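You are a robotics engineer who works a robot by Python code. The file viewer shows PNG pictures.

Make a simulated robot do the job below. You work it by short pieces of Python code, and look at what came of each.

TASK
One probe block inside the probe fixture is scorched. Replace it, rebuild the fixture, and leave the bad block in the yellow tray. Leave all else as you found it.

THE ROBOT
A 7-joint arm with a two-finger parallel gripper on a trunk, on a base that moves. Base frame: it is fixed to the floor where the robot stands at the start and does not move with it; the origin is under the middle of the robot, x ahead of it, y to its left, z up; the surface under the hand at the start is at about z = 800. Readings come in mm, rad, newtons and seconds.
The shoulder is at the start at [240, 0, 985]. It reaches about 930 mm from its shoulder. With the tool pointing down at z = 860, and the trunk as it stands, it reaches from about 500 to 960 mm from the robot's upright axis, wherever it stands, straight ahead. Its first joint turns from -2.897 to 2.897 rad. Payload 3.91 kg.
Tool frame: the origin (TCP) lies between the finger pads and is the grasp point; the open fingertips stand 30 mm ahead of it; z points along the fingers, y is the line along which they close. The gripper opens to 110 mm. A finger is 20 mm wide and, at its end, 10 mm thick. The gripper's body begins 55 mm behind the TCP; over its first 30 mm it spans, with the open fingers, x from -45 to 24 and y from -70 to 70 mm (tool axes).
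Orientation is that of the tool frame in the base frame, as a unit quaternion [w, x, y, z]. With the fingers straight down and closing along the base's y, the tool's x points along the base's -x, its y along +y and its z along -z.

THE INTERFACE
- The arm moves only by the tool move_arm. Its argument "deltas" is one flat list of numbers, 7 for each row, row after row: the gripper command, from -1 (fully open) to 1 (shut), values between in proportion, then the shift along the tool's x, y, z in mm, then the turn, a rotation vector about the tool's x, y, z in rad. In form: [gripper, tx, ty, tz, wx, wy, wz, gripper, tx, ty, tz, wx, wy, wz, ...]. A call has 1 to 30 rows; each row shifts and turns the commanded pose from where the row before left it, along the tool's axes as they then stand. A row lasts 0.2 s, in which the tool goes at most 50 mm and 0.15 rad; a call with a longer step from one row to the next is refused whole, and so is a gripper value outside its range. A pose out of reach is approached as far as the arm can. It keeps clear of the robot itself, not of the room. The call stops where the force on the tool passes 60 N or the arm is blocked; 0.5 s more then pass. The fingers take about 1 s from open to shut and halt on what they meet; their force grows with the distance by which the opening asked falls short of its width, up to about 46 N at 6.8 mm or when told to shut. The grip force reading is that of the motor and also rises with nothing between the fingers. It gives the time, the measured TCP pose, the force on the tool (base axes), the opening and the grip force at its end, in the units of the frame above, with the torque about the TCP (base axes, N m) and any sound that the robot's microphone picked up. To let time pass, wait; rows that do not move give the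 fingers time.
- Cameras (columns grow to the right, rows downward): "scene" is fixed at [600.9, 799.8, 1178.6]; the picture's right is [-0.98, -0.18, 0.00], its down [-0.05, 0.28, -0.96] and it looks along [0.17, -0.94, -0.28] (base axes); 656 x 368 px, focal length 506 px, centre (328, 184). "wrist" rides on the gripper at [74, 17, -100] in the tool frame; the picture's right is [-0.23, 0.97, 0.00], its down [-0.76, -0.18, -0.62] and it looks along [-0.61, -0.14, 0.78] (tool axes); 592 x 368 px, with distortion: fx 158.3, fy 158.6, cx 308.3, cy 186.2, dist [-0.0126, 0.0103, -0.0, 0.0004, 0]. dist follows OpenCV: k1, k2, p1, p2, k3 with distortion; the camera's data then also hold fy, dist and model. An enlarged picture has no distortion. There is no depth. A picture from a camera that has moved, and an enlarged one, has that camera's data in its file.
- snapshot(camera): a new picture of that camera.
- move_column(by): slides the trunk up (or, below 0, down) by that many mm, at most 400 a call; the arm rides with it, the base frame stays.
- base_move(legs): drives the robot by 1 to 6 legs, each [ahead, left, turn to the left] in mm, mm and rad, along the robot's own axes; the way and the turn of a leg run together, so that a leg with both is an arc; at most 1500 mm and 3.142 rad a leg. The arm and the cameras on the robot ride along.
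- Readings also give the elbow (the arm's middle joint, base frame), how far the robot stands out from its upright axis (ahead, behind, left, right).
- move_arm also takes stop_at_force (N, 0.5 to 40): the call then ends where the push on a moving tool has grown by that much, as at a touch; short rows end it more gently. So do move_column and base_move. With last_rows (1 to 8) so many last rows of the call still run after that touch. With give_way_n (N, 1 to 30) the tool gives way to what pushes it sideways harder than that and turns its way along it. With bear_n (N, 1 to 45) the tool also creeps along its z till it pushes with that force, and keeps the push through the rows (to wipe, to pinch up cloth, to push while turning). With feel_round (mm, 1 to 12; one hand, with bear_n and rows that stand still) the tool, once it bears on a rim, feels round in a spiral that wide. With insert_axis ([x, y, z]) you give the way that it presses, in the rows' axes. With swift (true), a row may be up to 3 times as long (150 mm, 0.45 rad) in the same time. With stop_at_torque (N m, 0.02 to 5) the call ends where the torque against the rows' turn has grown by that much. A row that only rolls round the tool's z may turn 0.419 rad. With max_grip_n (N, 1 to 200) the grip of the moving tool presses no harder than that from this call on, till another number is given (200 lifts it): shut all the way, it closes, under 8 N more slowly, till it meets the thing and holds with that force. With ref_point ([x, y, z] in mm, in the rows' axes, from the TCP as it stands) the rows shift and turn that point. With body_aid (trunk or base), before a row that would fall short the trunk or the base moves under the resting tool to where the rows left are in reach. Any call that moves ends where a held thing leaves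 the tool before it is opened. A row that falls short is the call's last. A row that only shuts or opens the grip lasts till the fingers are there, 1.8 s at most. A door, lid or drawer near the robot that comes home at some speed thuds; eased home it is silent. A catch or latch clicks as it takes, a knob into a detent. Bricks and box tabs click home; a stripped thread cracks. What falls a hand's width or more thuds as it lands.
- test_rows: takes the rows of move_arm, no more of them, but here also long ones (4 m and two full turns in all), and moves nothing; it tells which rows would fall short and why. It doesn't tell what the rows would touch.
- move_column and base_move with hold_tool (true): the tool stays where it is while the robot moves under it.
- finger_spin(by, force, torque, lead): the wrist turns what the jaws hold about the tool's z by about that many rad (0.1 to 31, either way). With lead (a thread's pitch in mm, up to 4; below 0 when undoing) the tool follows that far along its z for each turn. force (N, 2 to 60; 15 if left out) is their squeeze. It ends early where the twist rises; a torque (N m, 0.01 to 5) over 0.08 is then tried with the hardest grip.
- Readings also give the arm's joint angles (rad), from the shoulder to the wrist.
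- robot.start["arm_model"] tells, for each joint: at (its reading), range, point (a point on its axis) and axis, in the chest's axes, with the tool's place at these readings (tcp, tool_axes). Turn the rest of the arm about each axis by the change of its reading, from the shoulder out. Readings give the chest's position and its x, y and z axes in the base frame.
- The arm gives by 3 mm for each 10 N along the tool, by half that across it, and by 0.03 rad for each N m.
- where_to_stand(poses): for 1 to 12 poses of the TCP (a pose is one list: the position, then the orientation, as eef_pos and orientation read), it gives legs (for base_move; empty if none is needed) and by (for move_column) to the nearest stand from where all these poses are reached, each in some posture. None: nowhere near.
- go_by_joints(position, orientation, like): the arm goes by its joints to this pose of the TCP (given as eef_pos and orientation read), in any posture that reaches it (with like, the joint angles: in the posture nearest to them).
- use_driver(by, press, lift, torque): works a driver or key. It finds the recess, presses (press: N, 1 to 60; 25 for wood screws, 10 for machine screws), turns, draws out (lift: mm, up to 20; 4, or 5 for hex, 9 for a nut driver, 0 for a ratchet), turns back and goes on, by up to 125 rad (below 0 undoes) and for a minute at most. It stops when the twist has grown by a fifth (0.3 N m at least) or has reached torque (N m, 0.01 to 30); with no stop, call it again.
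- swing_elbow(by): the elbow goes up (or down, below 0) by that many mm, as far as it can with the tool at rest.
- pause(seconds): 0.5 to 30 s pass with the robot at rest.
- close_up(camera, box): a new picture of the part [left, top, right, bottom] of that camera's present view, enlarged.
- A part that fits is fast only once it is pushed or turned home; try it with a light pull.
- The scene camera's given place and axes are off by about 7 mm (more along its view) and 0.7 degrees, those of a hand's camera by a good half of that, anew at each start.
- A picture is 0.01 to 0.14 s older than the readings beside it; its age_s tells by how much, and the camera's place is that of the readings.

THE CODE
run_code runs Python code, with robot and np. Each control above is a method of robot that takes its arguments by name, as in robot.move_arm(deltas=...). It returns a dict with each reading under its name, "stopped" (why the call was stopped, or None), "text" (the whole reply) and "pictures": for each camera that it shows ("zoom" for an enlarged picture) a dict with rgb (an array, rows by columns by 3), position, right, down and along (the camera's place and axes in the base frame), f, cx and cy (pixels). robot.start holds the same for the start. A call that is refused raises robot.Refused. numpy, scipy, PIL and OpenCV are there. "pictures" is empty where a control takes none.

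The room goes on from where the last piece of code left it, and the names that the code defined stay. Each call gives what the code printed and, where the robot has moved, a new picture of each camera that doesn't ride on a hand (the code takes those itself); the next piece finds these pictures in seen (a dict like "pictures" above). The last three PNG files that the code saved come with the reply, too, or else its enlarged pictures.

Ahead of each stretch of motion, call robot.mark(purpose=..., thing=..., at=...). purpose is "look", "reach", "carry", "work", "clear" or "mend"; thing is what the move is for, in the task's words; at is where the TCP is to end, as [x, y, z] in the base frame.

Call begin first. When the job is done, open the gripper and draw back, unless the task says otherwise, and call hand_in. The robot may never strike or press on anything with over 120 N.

Request:
begin()

```text
The code runs in /workdir/runs/start0.
t: 0.0
eef_pos: [667.0, 14.9, 993.9]
orientation: [0.0, 0.0, 1.0, 0.0]
ft_force: [0.0, -0.9, 0.5]
ft_torque: [-0.03, 0.0, -0.03]
width: 110.0
grasp_force: 0.1
joint angles: [0.963, 1.838, -1.185, 1.895, -1.182, 1.834, -2.107]
elbow: [465.5, -266.3, 1094.9]
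trunk travel left (down, up): [-500.0, 182.0]
robot x, y, heading: [-4.0, -0.6, 0.0]
stands out: [716.0, 340.0, 340.0, 340.0]
chest position: [139.9, 0.2, 984.4]
chest axes: [[1.0, 0.0, 0.0], [0.0, 1.0, 0.0], [0.0, 0.0, 1.0]]
at 0 s; pictures: scene
```

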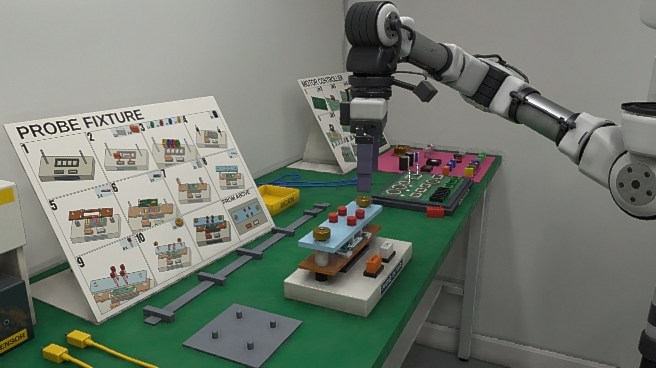

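```python
from PIL import Image
import json
print({k:v for k,v in robot.start.items() if k not in('pictures','text')})
def save(p,name,scale=1):
    im=Image.fromarray(p['rgb'])
    if scale!=1: im=im.resize((int(im.width*scale),int(im.height*scale)),Image.LANCZOS)
    im.save(name)
def zoom(cam,box,name):
    r=robot.close_up(camera=cam,box=box)
    p=r['pictures']['zoom']; save(p,name); print(name,p['rgb'].shape,{k:v for k,v in p.items() if k!='rgb'})
    return p
z1=zoom('scene',[0,90,290,330],'z1.png')
z2=zoom('scene',[270,180,430,325],'z2.png')
r=robot.snapshot(camera='wrist'); w0=r['pictures']['wrist']; save(w0,'w0.png',2)
print({k:v for k,v in w0.items() if k!='rgb'})
```

```text
{'stopped': None, 't': 0.0, 'eef_pos': [667.0, 14.9, 993.9], 'orientation': [0.0, 0.0, 1.0, 0.0], 'ft_force': [0.0, -0.9, 0.5], 'ft_torque': [-0.03, 0.0, -0.03], 'width': 110.0, 'grasp_force': 0.1, 'joint angles': [0.963, 1.838, -1.185, 1.895, -1.182, 1.834, -2.107], 'elbow': [465.5, -266.3, 1094.9], 'trunk travel left (down, up)': [-500.0, 182.0], 'robot x, y, heading': [-4.0, -0.6, 0.0], 'stands out': [716.0, 340.0, 340.0, 340.0], 'chest position': [139.9, 0.2, 984.4], 'chest axes': [[1.0, 0.0, 0.0], [0.0, 1.0, 0.0], [0.0, 0.0, 1.0]], 'arm_model': {'at': [0.96342, 1.83818, -1.18473, 1.89455, -1.18194, 1.83399, -2.10591], 'range': [[-2.86234, 2.86234], [-1.15192, 2.16421], [-2.56563, 2.56563], [0.03491, 2.56563], [-2.86234, 2.86234], [-2.00713, 2.00713], [-3.00197, 3.00197]], 'point': [[100.0, 0.0, 100.0], [100.0, 0.0, 0.0], [159.4, -85.5, 28.5], [323.0, -263.6, 107.9], [406.0, -187.5, 150.8], [526.5, 15.8, 214.5], [526.5, 15.8, 144.5]], 'axis': [[0.0, 0.0, -1.0], [-0.8212, -0.5707, 0.0], [0.5504, -0.792, 0.2642], [-0.4489, -0.0139, 0.8935], [0.4923, 0.8306, 0.2603], [-0.8603, 0.5098, 0.0001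], [-0.0001, 0.0002, -1.0]], 'slides': [False, False, False, False, False, False, False], 'tcp': [526.5, 15.8, 9.5], 'tool_axes': [[-1.0, -0.0001, 0.0001], [-0.0001, 1.0, 0.0002], [-0.0001, 0.0002, -1.0]]}}
z1.png (368, 656, 3) {'position': array([ 600.9,  799.8, 1178.6]), 'right': array([-0.9835, -0.1809,  0.    ]), 'down': array([-0.0512,  0.2782, -0.9592]), 'along': array([ 0.1735, -0.9433, -0.2829]), 'f': 775.2, 'cx': 502.9, 'cy': 144.1, 'age_s': 0.076}
z2.png (368, 656, 3) {'position': array([ 600.9,  799.8, 1178.6]), 'right': array([-0.9835, -0.1809,  0.    ]), 'down': array([-0.0512,  0.2782, -0.9592]), 'along': array([ 0.1735, -0.9433, -0.2829]), 'f': 1283.0, 'cx': 272.2, 'cy': 10.2, 'age_s': 0.076}
{'position': array([ 595.3,   34.8, 1095.1]), 'right': array([ 2.278e-01,  9.737e-01, -4.000e-04]), 'down': array([ 0.7606, -0.1777,  0.6245]), 'along': array([ 0.6081, -0.1425, -0.781 ]), 'f': 158.3, 'cx': 308.3, 'cy': 186.2, 'fy': 158.6, 'dist': array([-0.0126,  0.0103, -0.    ,  0.0004,  0.    ]), 'model': 'radial', 'age_s': 0.097}
at 0 s; pictures: z1.png, z2.png, w0.png
```

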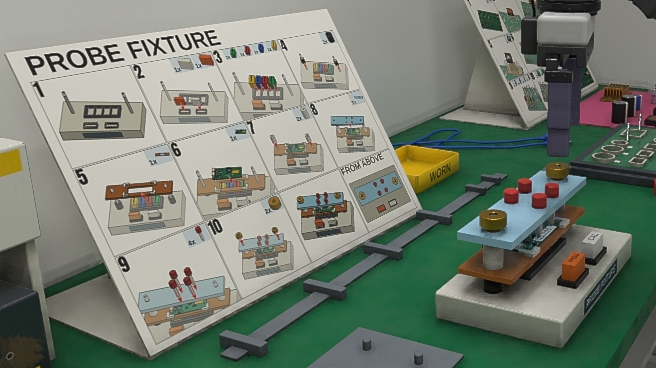

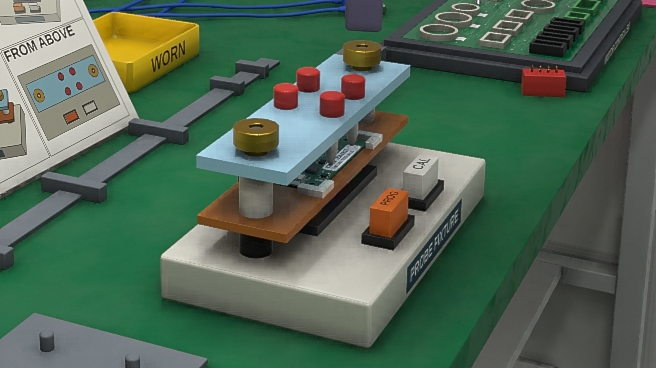

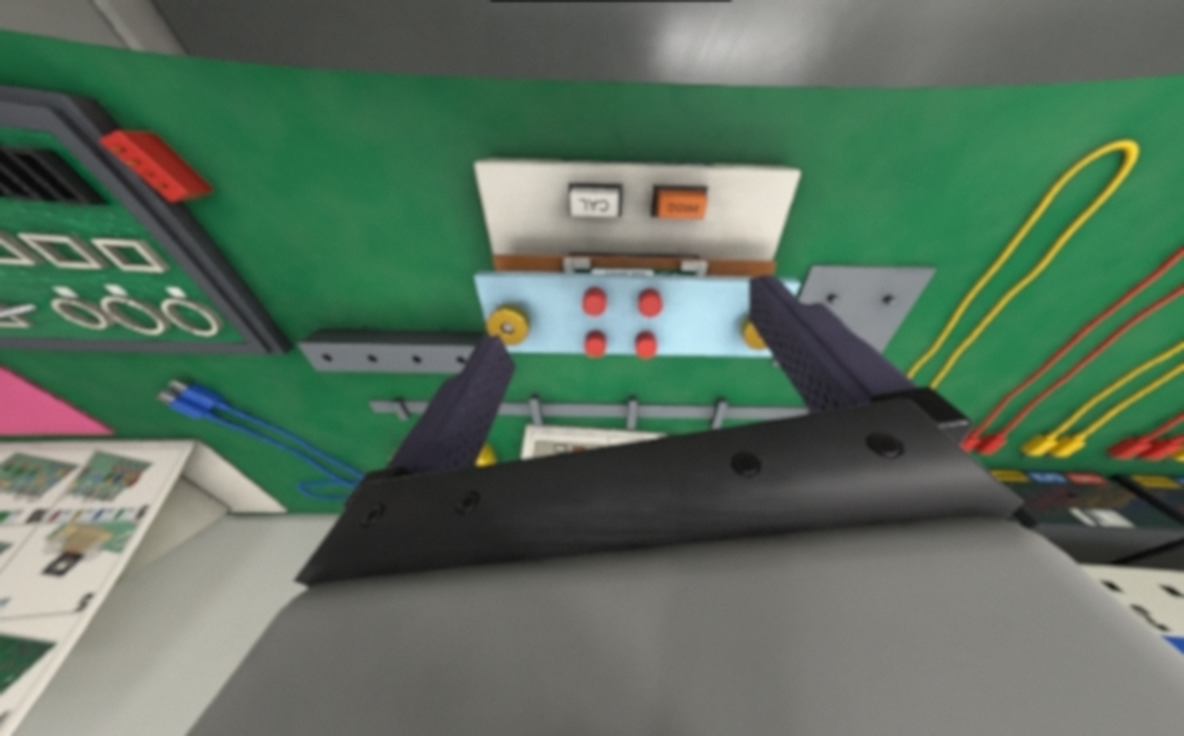

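```python
z=zoom('scene',[10,115,130,190],'a.png');save(z,'a.png',2)
z=zoom('scene',[120,100,240,175],'b.png');save(z,'b.png',2)
z=zoom('scene',[35,180,155,255],'c.png');save(z,'c.png',2)
```

```text
a.png (368, 656, 3) {'position': array([ 600.9,  799.8, 1178.6]), 'right': array([-0.9835, -0.1809,  0.    ]), 'down': array([-0.0512,  0.2782, -0.9592]), 'along': array([ 0.1735, -0.9433, -0.2829]), 'f': 2480.5, 'cx': 1593.9, 'cy': 338.6, 'age_s': 0.076}
b.png (368, 656, 3) {'position': array([ 600.9,  799.8, 1178.6]), 'right': array([-0.9835, -0.1809,  0.    ]), 'down': array([-0.0512,  0.2782, -0.9592]), 'along': array([ 0.1735, -0.9433, -0.2829]), 'f': 2480.5, 'cx': 1054.2, 'cy': 412.2, 'age_s': 0.076}
c.png (368, 656, 3) {'position': array([ 600.9,  799.8, 1178.6]), 'right': array([-0.9835, -0.1809,  0.    ]), 'down': array([-0.0512,  0.2782, -0.9592]), 'along': array([ 0.1735, -0.9433, -0.2829]), 'f': 2480.5, 'cx': 1471.3, 'cy': 19.6, 'age_s': 0.076}
at 0 s; pictures: a.png, b.png, c.png
```

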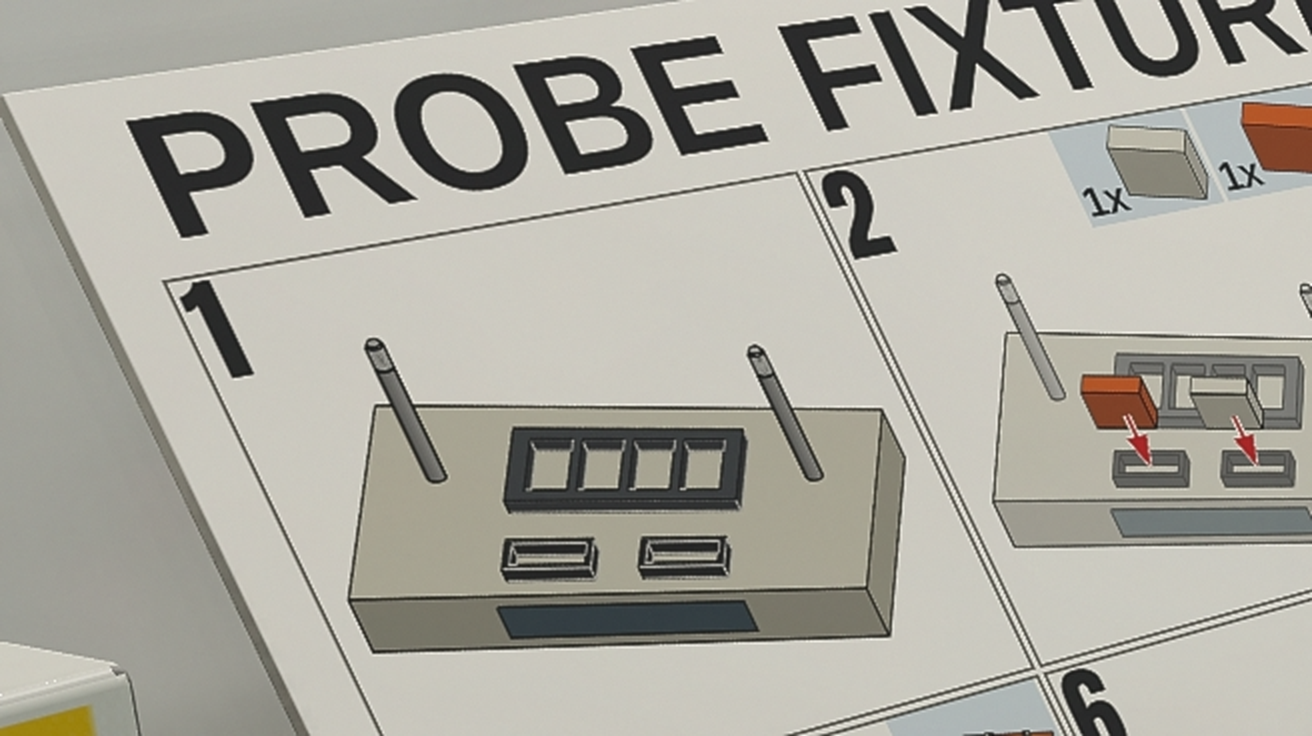

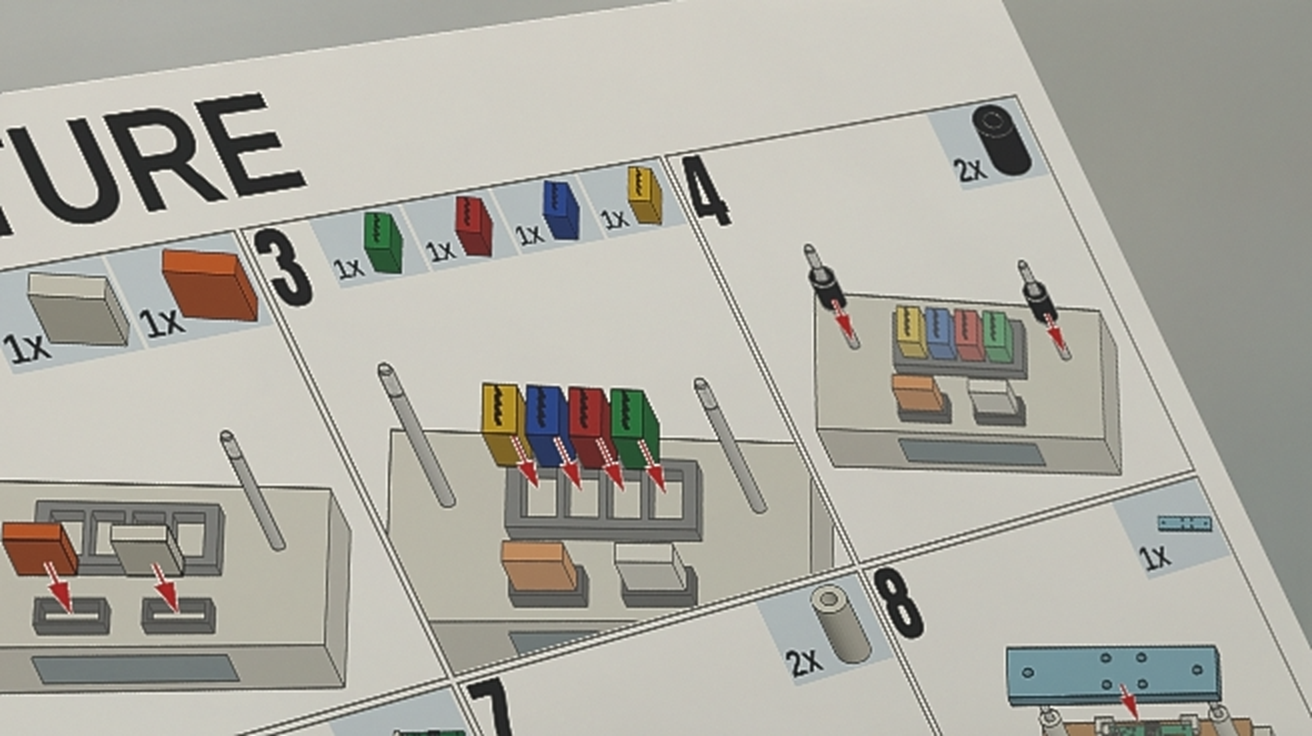

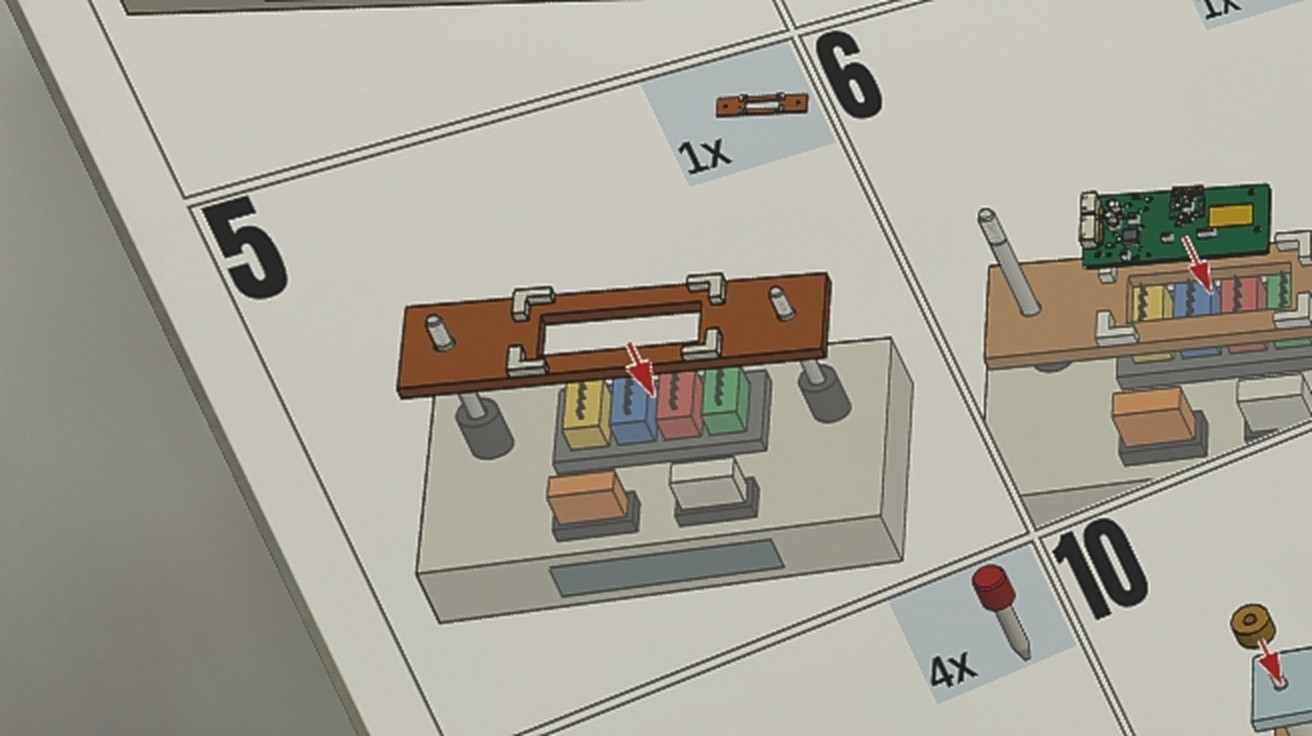

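```python
z=zoom('scene',[140,150,260,220],'a.png');save(z,'a.png',2)
z=zoom('scene',[65,230,205,315],'b.png');save(z,'b.png',2)
z=zoom('scene',[170,185,290,260],'c.png');save(z,'c.png',2)
```

```text
a.png (368, 656, 3) {'position': array([ 600.9,  799.8, 1178.6]), 'right': array([-0.9835, -0.1809,  0.    ]), 'down': array([-0.0512,  0.2782, -0.9592]), 'along': array([ 0.1735, -0.9433, -0.2829]), 'f': 2657.7, 'cx': 1000.9, 'cy': 178.7, 'age_s': 0.076}
b.png (368, 656, 3) {'position': array([ 600.9,  799.8, 1178.6]), 'right': array([-0.9835, -0.1809,  0.    ]), 'down': array([-0.0512,  0.2782, -0.9592]), 'along': array([ 0.1735, -0.9433, -0.2829]), 'f': 2188.7, 'cx': 1163.6, 'cy': -199.2, 'age_s': 0.076}
c.png (368, 656, 3) {'position': array([ 600.9,  799.8, 1178.6]), 'right': array([-0.9835, -0.1809,  0.    ]), 'down': array([-0.0512,  0.2782, -0.9592]), 'along': array([ 0.1735, -0.9433, -0.2829]), 'f': 2480.5, 'cx': 808.9, 'cy': -4.9, 'age_s': 0.076}
at 0 s; pictures: a.png, b.png, c.png
```

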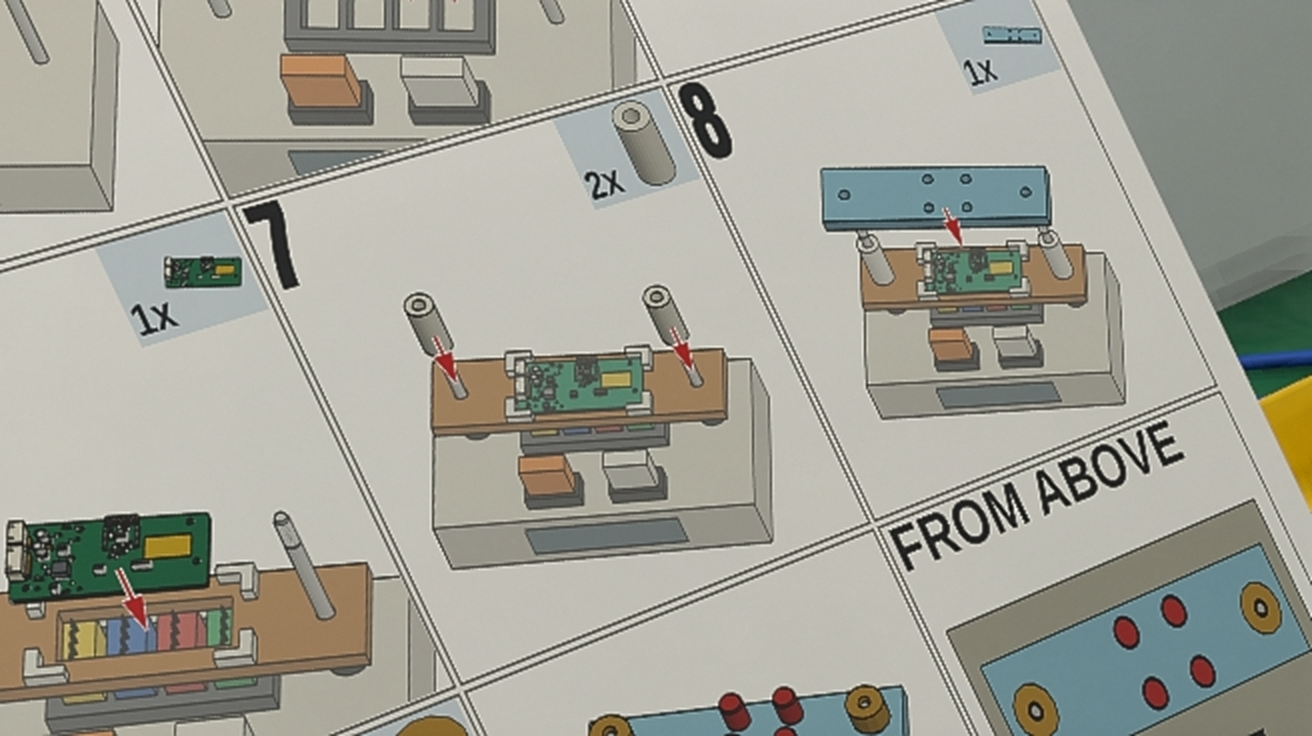

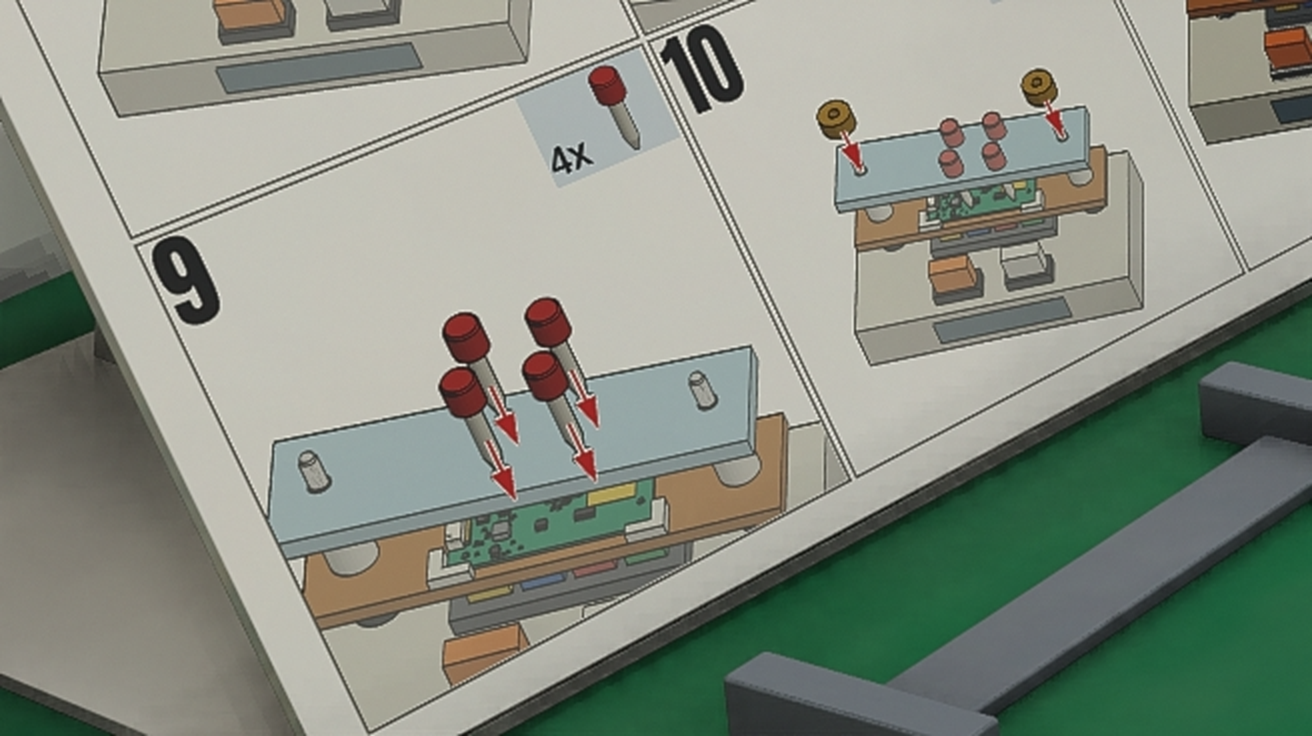

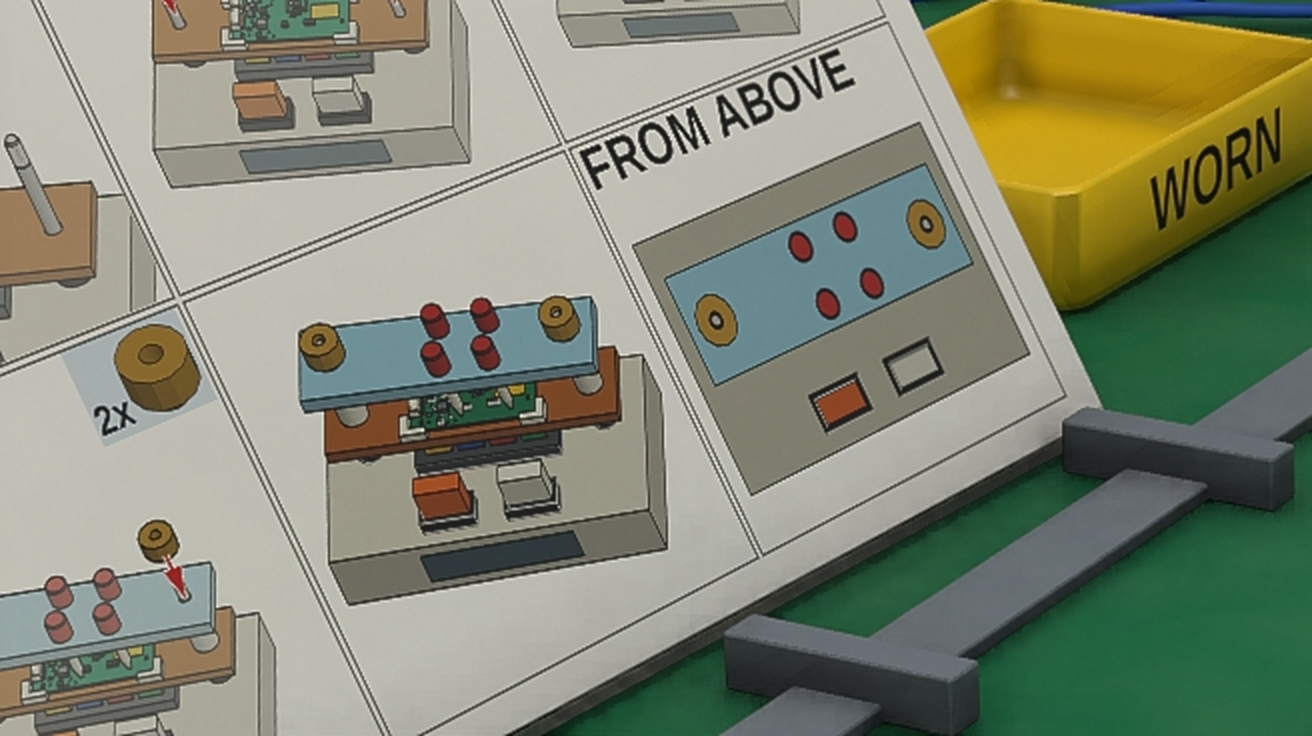

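```python
z=zoom('scene',[340,135,510,235],'a.png');save(z,'a.png',2)
z=zoom('scene',[130,260,330,368],'b.png');save(z,'b.png',2)
z=zoom('scene',[295,195,405,290],'c.png');save(z,'c.png',2)
```

```text
a.png (368, 656, 3) {'position': array([ 600.9,  799.8, 1178.6]), 'right': array([-0.9835, -0.1809,  0.    ]), 'down': array([-0.0512,  0.2782, -0.9592]), 'along': array([ 0.1735, -0.9433, -0.2829]), 'f': 1860.4, 'cx': -29.0, 'cy': 180.3, 'age_s': 0.076}
b.png (368, 656, 3) {'position': array([ 600.9,  799.8, 1178.6]), 'right': array([-0.9835, -0.1809,  0.    ]), 'down': array([-0.0512,  0.2782, -0.9592]), 'along': array([ 0.1735, -0.9433, -0.2829]), 'f': 1658.2, 'cx': 649.4, 'cy': -235.5, 'age_s': 0.076}
c.png (368, 656, 3) {'position': array([ 600.9,  799.8, 1178.6]), 'right': array([-0.9835, -0.1809,  0.    ]), 'down': array([-0.0512,  0.2782, -0.9592]), 'along': array([ 0.1735, -0.9433, -0.2829]), 'f': 1958.3, 'cx': 242.8, 'cy': -42.6, 'age_s': 0.076}
at 0 s; pictures: a.png, b.png, c.png
```

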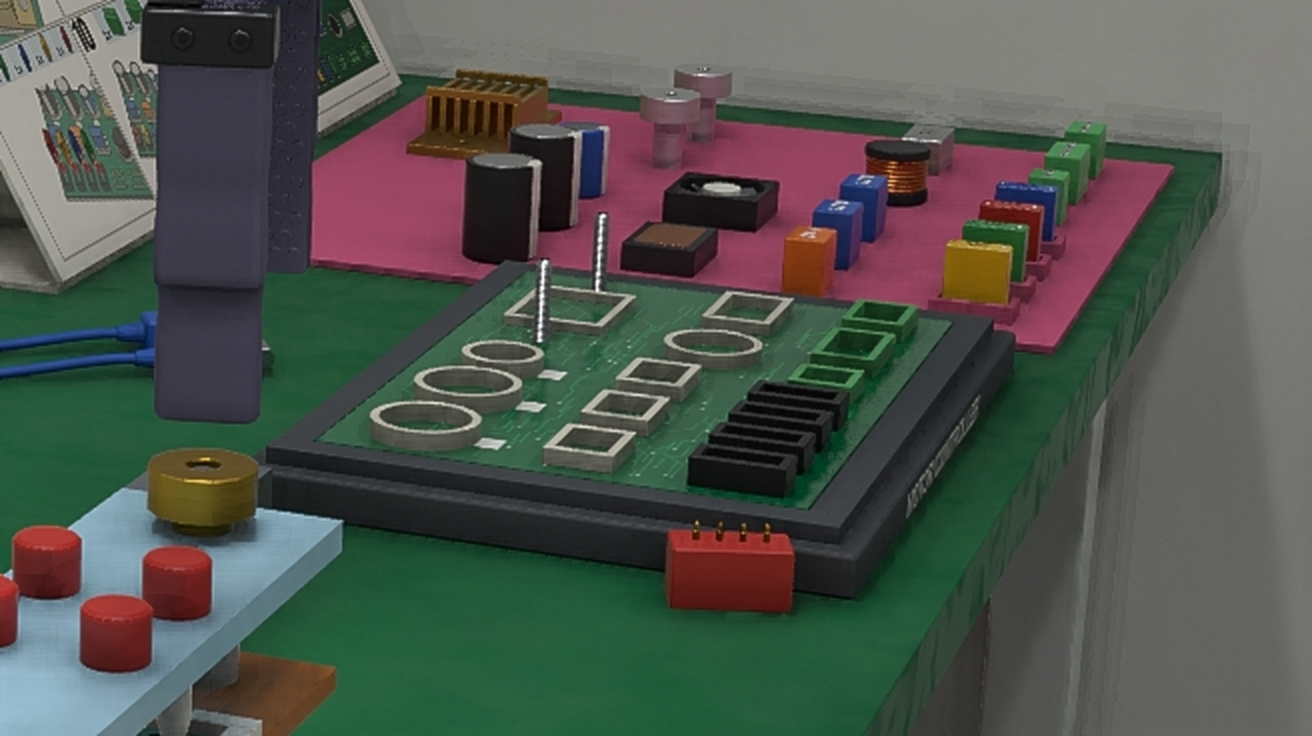

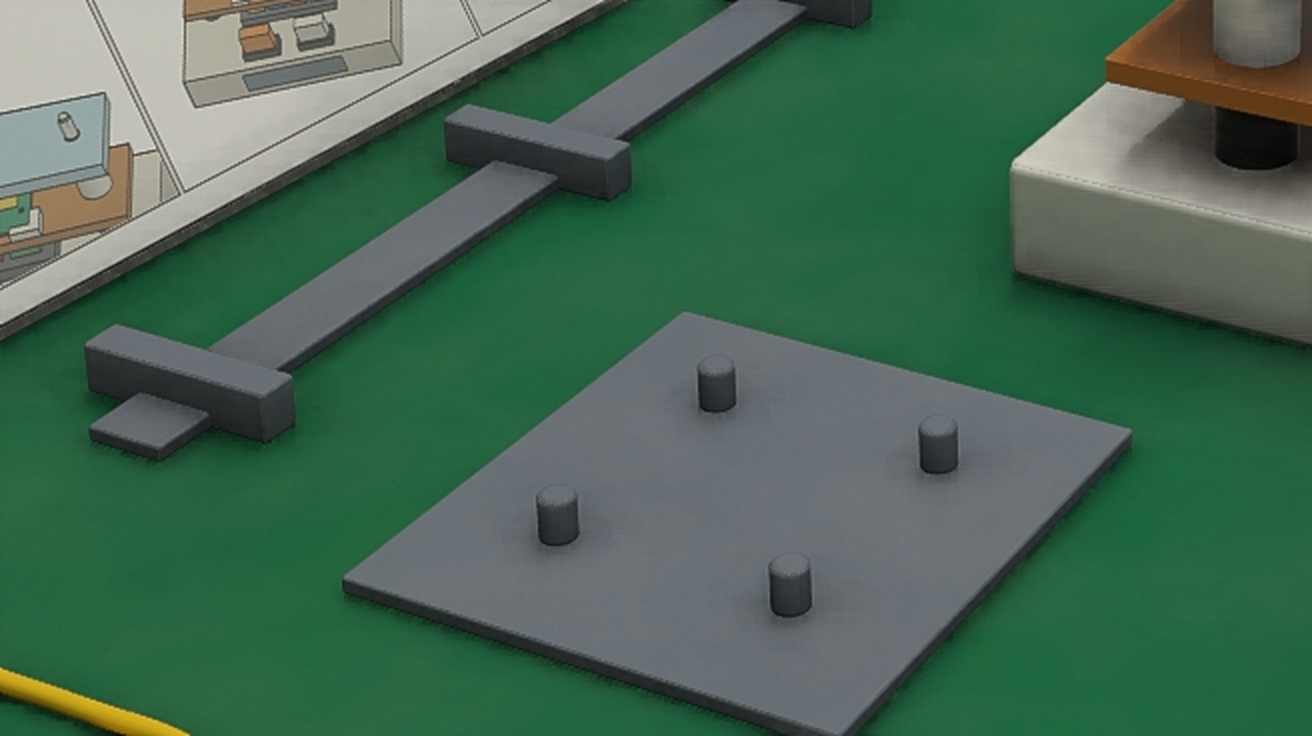

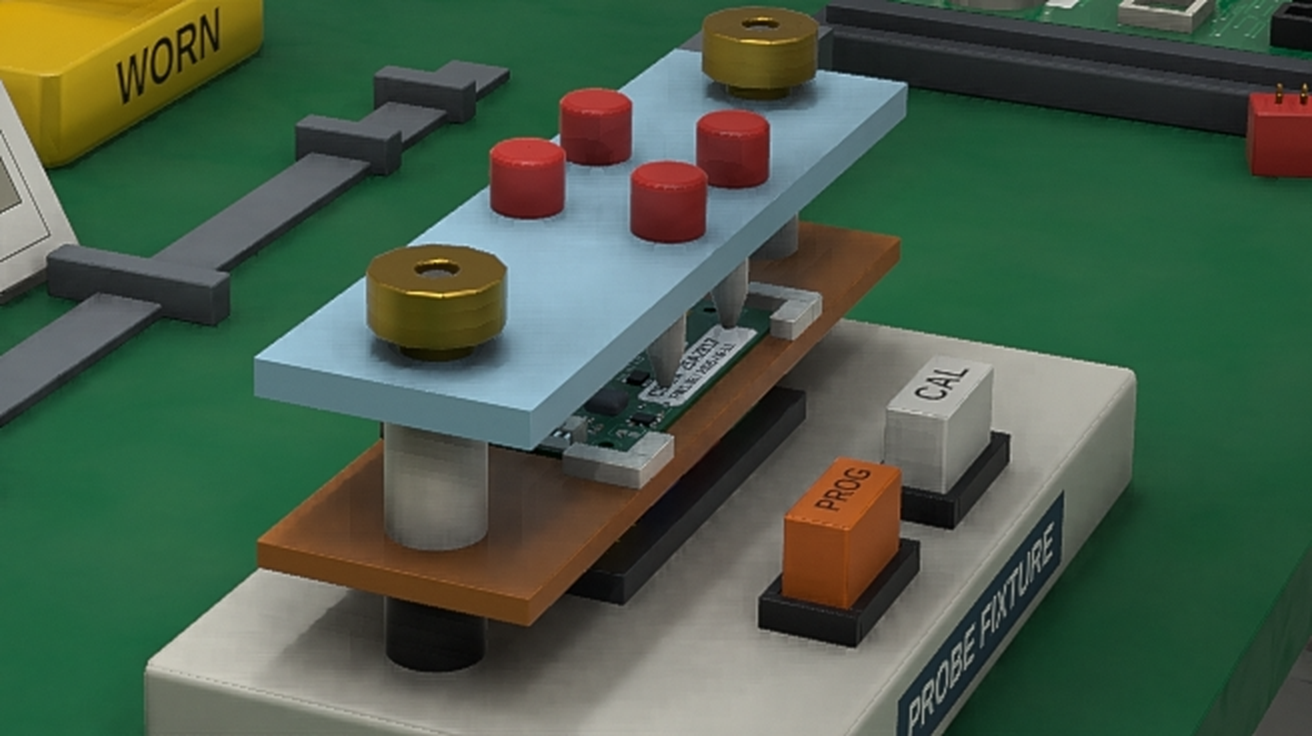

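```python
z=zoom('wrist',[220,70,420,190],'a.png');save(z,'a.png',2)
z=zoom('wrist',[20,40,260,240],'b.png');save(z,'b.png',2)
z=zoom('wrist',[360,60,592,260],'c.png');save(z,'c.png',2)
```

```text
a.png (373, 592, 3) {'position': array([ 595.3,   34.8, 1095.1]), 'right': array([ 2.278e-01,  9.737e-01, -4.000e-04]), 'down': array([ 0.7606, -0.1777,  0.6245]), 'along': array([ 0.6081, -0.1425, -0.781 ]), 'f': 466.8, 'cx': 261.5, 'cy': 352.5, 'age_s': 0.097}
b.png (373, 592, 3) {'position': array([ 595.3,   34.8, 1095.1]), 'right': array([ 2.278e-01,  9.737e-01, -4.000e-04]), 'down': array([ 0.7606, -0.1777,  0.6245]), 'along': array([ 0.6081, -0.1425, -0.781 ]), 'f': 295.1, 'cx': 547.1, 'cy': 272.7, 'age_s': 0.097}
c.png (373, 592, 3) {'position': array([ 595.3,   34.8, 1095.1]), 'right': array([ 2.278e-01,  9.737e-01, -4.000e-04]), 'down': array([ 0.7606, -0.1777,  0.6245]), 'along': array([ 0.6081, -0.1425, -0.781 ]), 'f': 295.0, 'cx': 44.9, 'cy': 235.5, 'age_s': 0.097}
at 0 s; pictures: a.png, b.png, c.png
```

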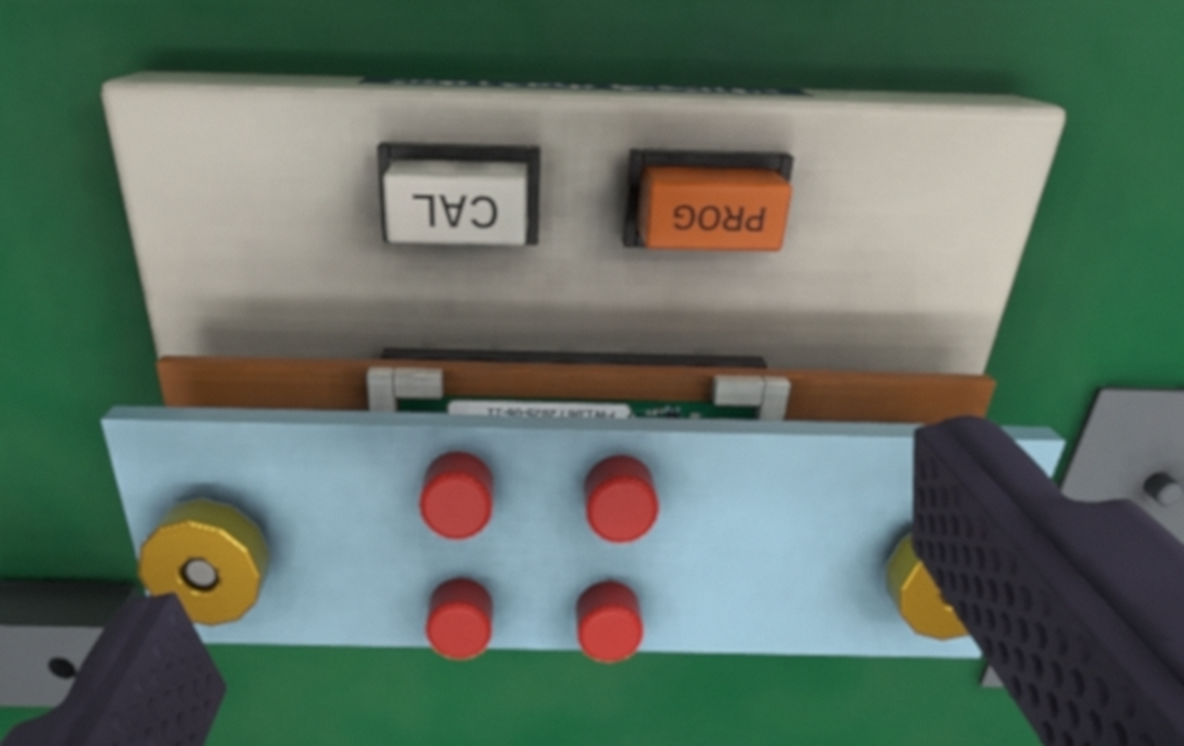

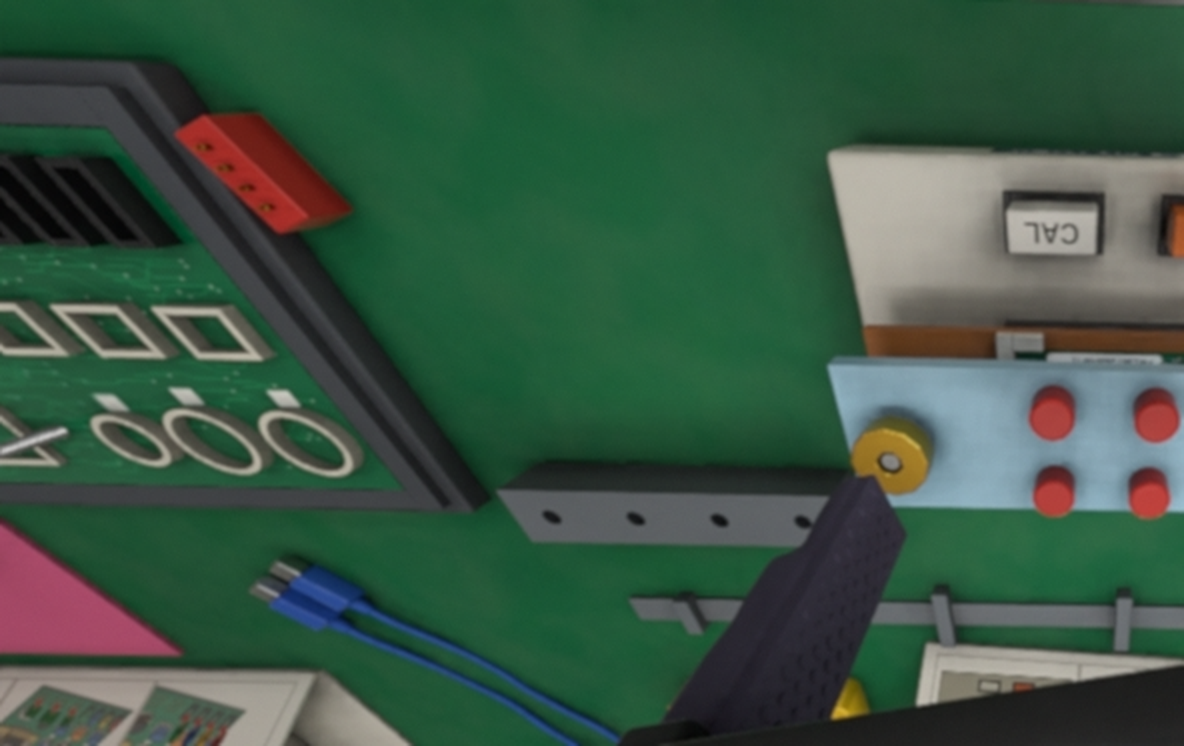

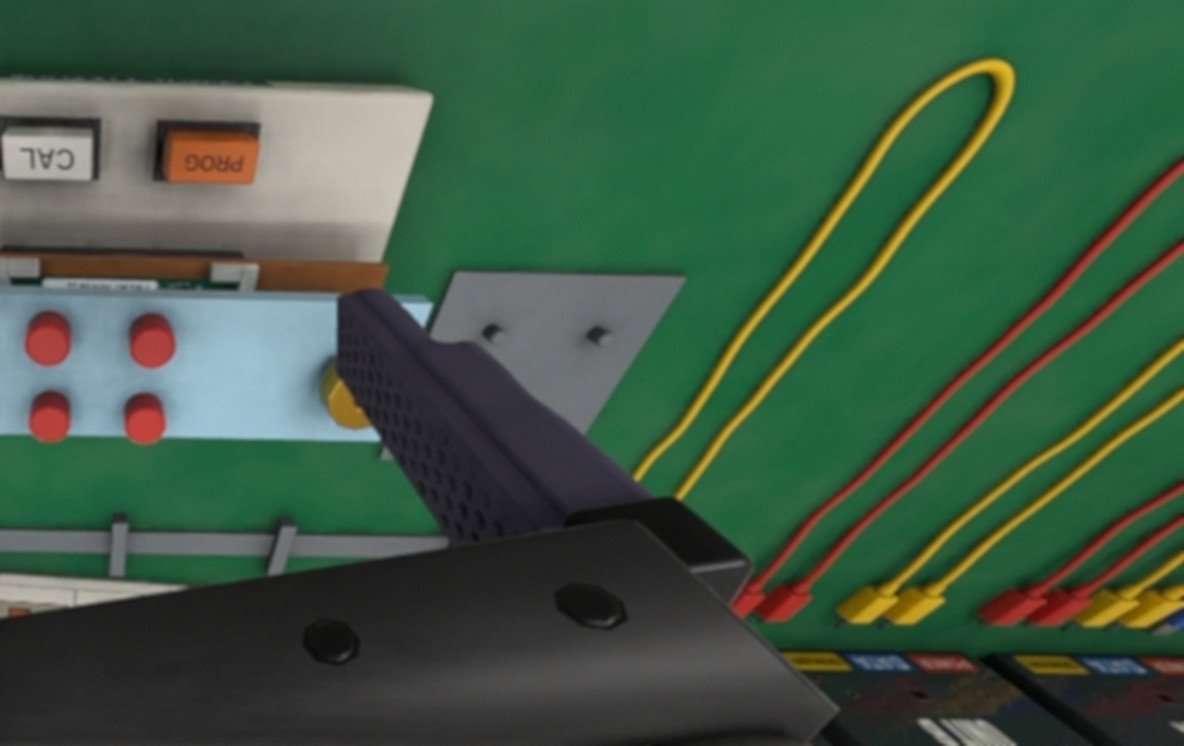

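```python
from scipy.spatial.transform import Rotation as Rot
from scipy.optimize import least_squares
import cv2
np.set_printoptions(precision=2,suppress=True,linewidth=150)
def cam(base,f,cx,cy): 
    d={k:np.array(base[k],float) for k in('position','right','down','along')}; d.update(f=f,cx=cx,cy=cy); return d
S=robot.start['pictures']['scene']
def ray(c,u,v,s=2):
    d=c['along']+c['right']*(u/s-c['cx'])/c['f']+c['down']*(v/s-c['cy'])/c['f']
    return c['position'],d/np.linalg.norm(d)
def tri(rs):
    A=np.zeros((3,3));b=np.zeros(3)
    for p,d in rs:
        M=np.eye(3)-np.outer(d,d);A+=M;b+=M@p
    x=np.linalg.solve(A,b)
    return x,[round(float(np.linalg.norm(np.cross(x-p,d))),2) for p,d in rs]
def onz(r,z):
    p,d=r; return p+d*(z-p[2])/d[2]
sc=cam(S,1958.3,242.8,-42.6); wa=cam(w0,466.8,261.5,352.5); wb=cam(w0,295.1,547.1,272.7); wc=cam(w0,295.0,44.9,235.5)
sa=cam(S,1860.4,-29.0,180.3); sb=cam(S,1658.2,649.4,-235.5)
P={'nutR':[(sc,760,24),(wa,200,572)],
'pinFR':[(sc,733,122),(wa,456,503)],'pinFL':[(sc,668,175),(wa,622,507)],'pinBR':[(sc,596,101),(wa,459,627)],'pinBL':[(sc,527,152),(wa,610,629)],
'blueFR':[(sc,907,86),(wa,103,419)],'blueFL':[(sc,530,410),(wa,1065,439)],
'brownFR':[(sc,900,238),(wa,159,360)],'brownFL':[(sc,528,601),(wa,995,381)],
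'baseFR':[(sc,1135,372),(wa,104,88)],
'pegFR':[(sb,938,424),(wc,492,335)],'pegFL':[(sb,790,562),(wc,600,337)],
'pegplFR':[(sb,1131,430),(wc,456,272)],
'spare pin0':[(sa,767,524),(wb,200,149)],'spare pin3':[(sa,696,522),(wb,263,209)],
'rackbar2':[(sc,228,275),(wb,940,594)],
}
for k,v in P.items():
    print(k,*tri([ray(*a) for a in v]))
```

```text
nutR [694.37 -70.78 893.64] [1.42, 1.42]
pinFR [692.02  -3.94 892.43] [2.0, 2.0]
pinFL [701.27  34.36 893.45] [1.79, 1.79]
pinBR [724.74 -12.57 892.77] [0.83, 0.83]
pinBL [733.64  25.7  893.78] [0.84, 0.84]
blueFR [659.4  -84.38 875.73] [2.48, 2.48]
blueFL [712.44 139.14 884.34] [1.83, 1.83]
brownFR [659.03 -81.56 838.16] [3.15, 3.15]
brownFL [712.64 138.18 844.95] [2.01, 2.01]
baseFR [600.55 -74.99 811.44] [4.49, 4.49]
pegFR [783.57 212.96 802.78] [2.09, 2.09]
pegFL [796.88 268.45 804.52] [2.11, 2.11]
pegplFR [747.05 193.54 793.97] [1.88, 1.88]
spare pin0 [ 540.82 -328.7   802.43] [5.87, 5.87]
spare pin3 [ 562.86 -329.92  800.73] [5.4, 5.4]
rackbar2 [ 842.25 -132.14  797.9 ] [1.59, 1.59]
at 0 s; pictures: none, as the robot has not moved
```

```python
import time
r=robot.close_up(camera='wrist',box=[200,150,298.67,211.33]); print({k:v for k,v in r.items() if k!='pictures'})
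p=r['pictures']['zoom'];print({k:v for k,v in p.items() if k!='rgb'}); save(p,'a.png',2)
z=zoom('wrist',[350,120,448.67,181.33],'b.png');save(z,'b.png',2)
z=zoom('scene',[310,140,419.33,201.33],'c.png');save(z,'c.png',2)
```

```text
{'stopped': None, 'text': '5.97 times; it has an f, cx and cy of its own', '5.97 times; it has an f, cx and cy of its own': ''}
{'position': array([ 595.3,   34.8, 1095.1]), 'right': array([ 0.23,  0.97, -0.  ]), 'down': array([ 0.76, -0.18,  0.62]), 'along': array([ 0.61, -0.14, -0.78]), 'f': 944.5, 'cx': 649.0, 'cy': 219.8, 'age_s': 0.097}
b.png (373, 592, 3) {'position': array([ 595.3,   34.8, 1095.1]), 'right': array([ 0.23,  0.97, -0.  ]), 'down': array([ 0.76, -0.18,  0.62]), 'along': array([ 0.61, -0.14, -0.78]), 'f': 945.9, 'cx': -249.4, 'cy': 399.1, 'age_s': 0.097}
c.png (368, 656, 3) {'position': array([ 600.9,  799.8, 1178.6]), 'right': array([-0.98, -0.18,  0.  ]), 'down': array([-0.05,  0.28, -0.96]), 'along': array([ 0.17, -0.94, -0.28]), 'f': 3034.1, 'cx': 108.0, 'cy': 264.1, 'age_s': 0.076}
at 0 s; pictures: a.png, b.png, c.png
```

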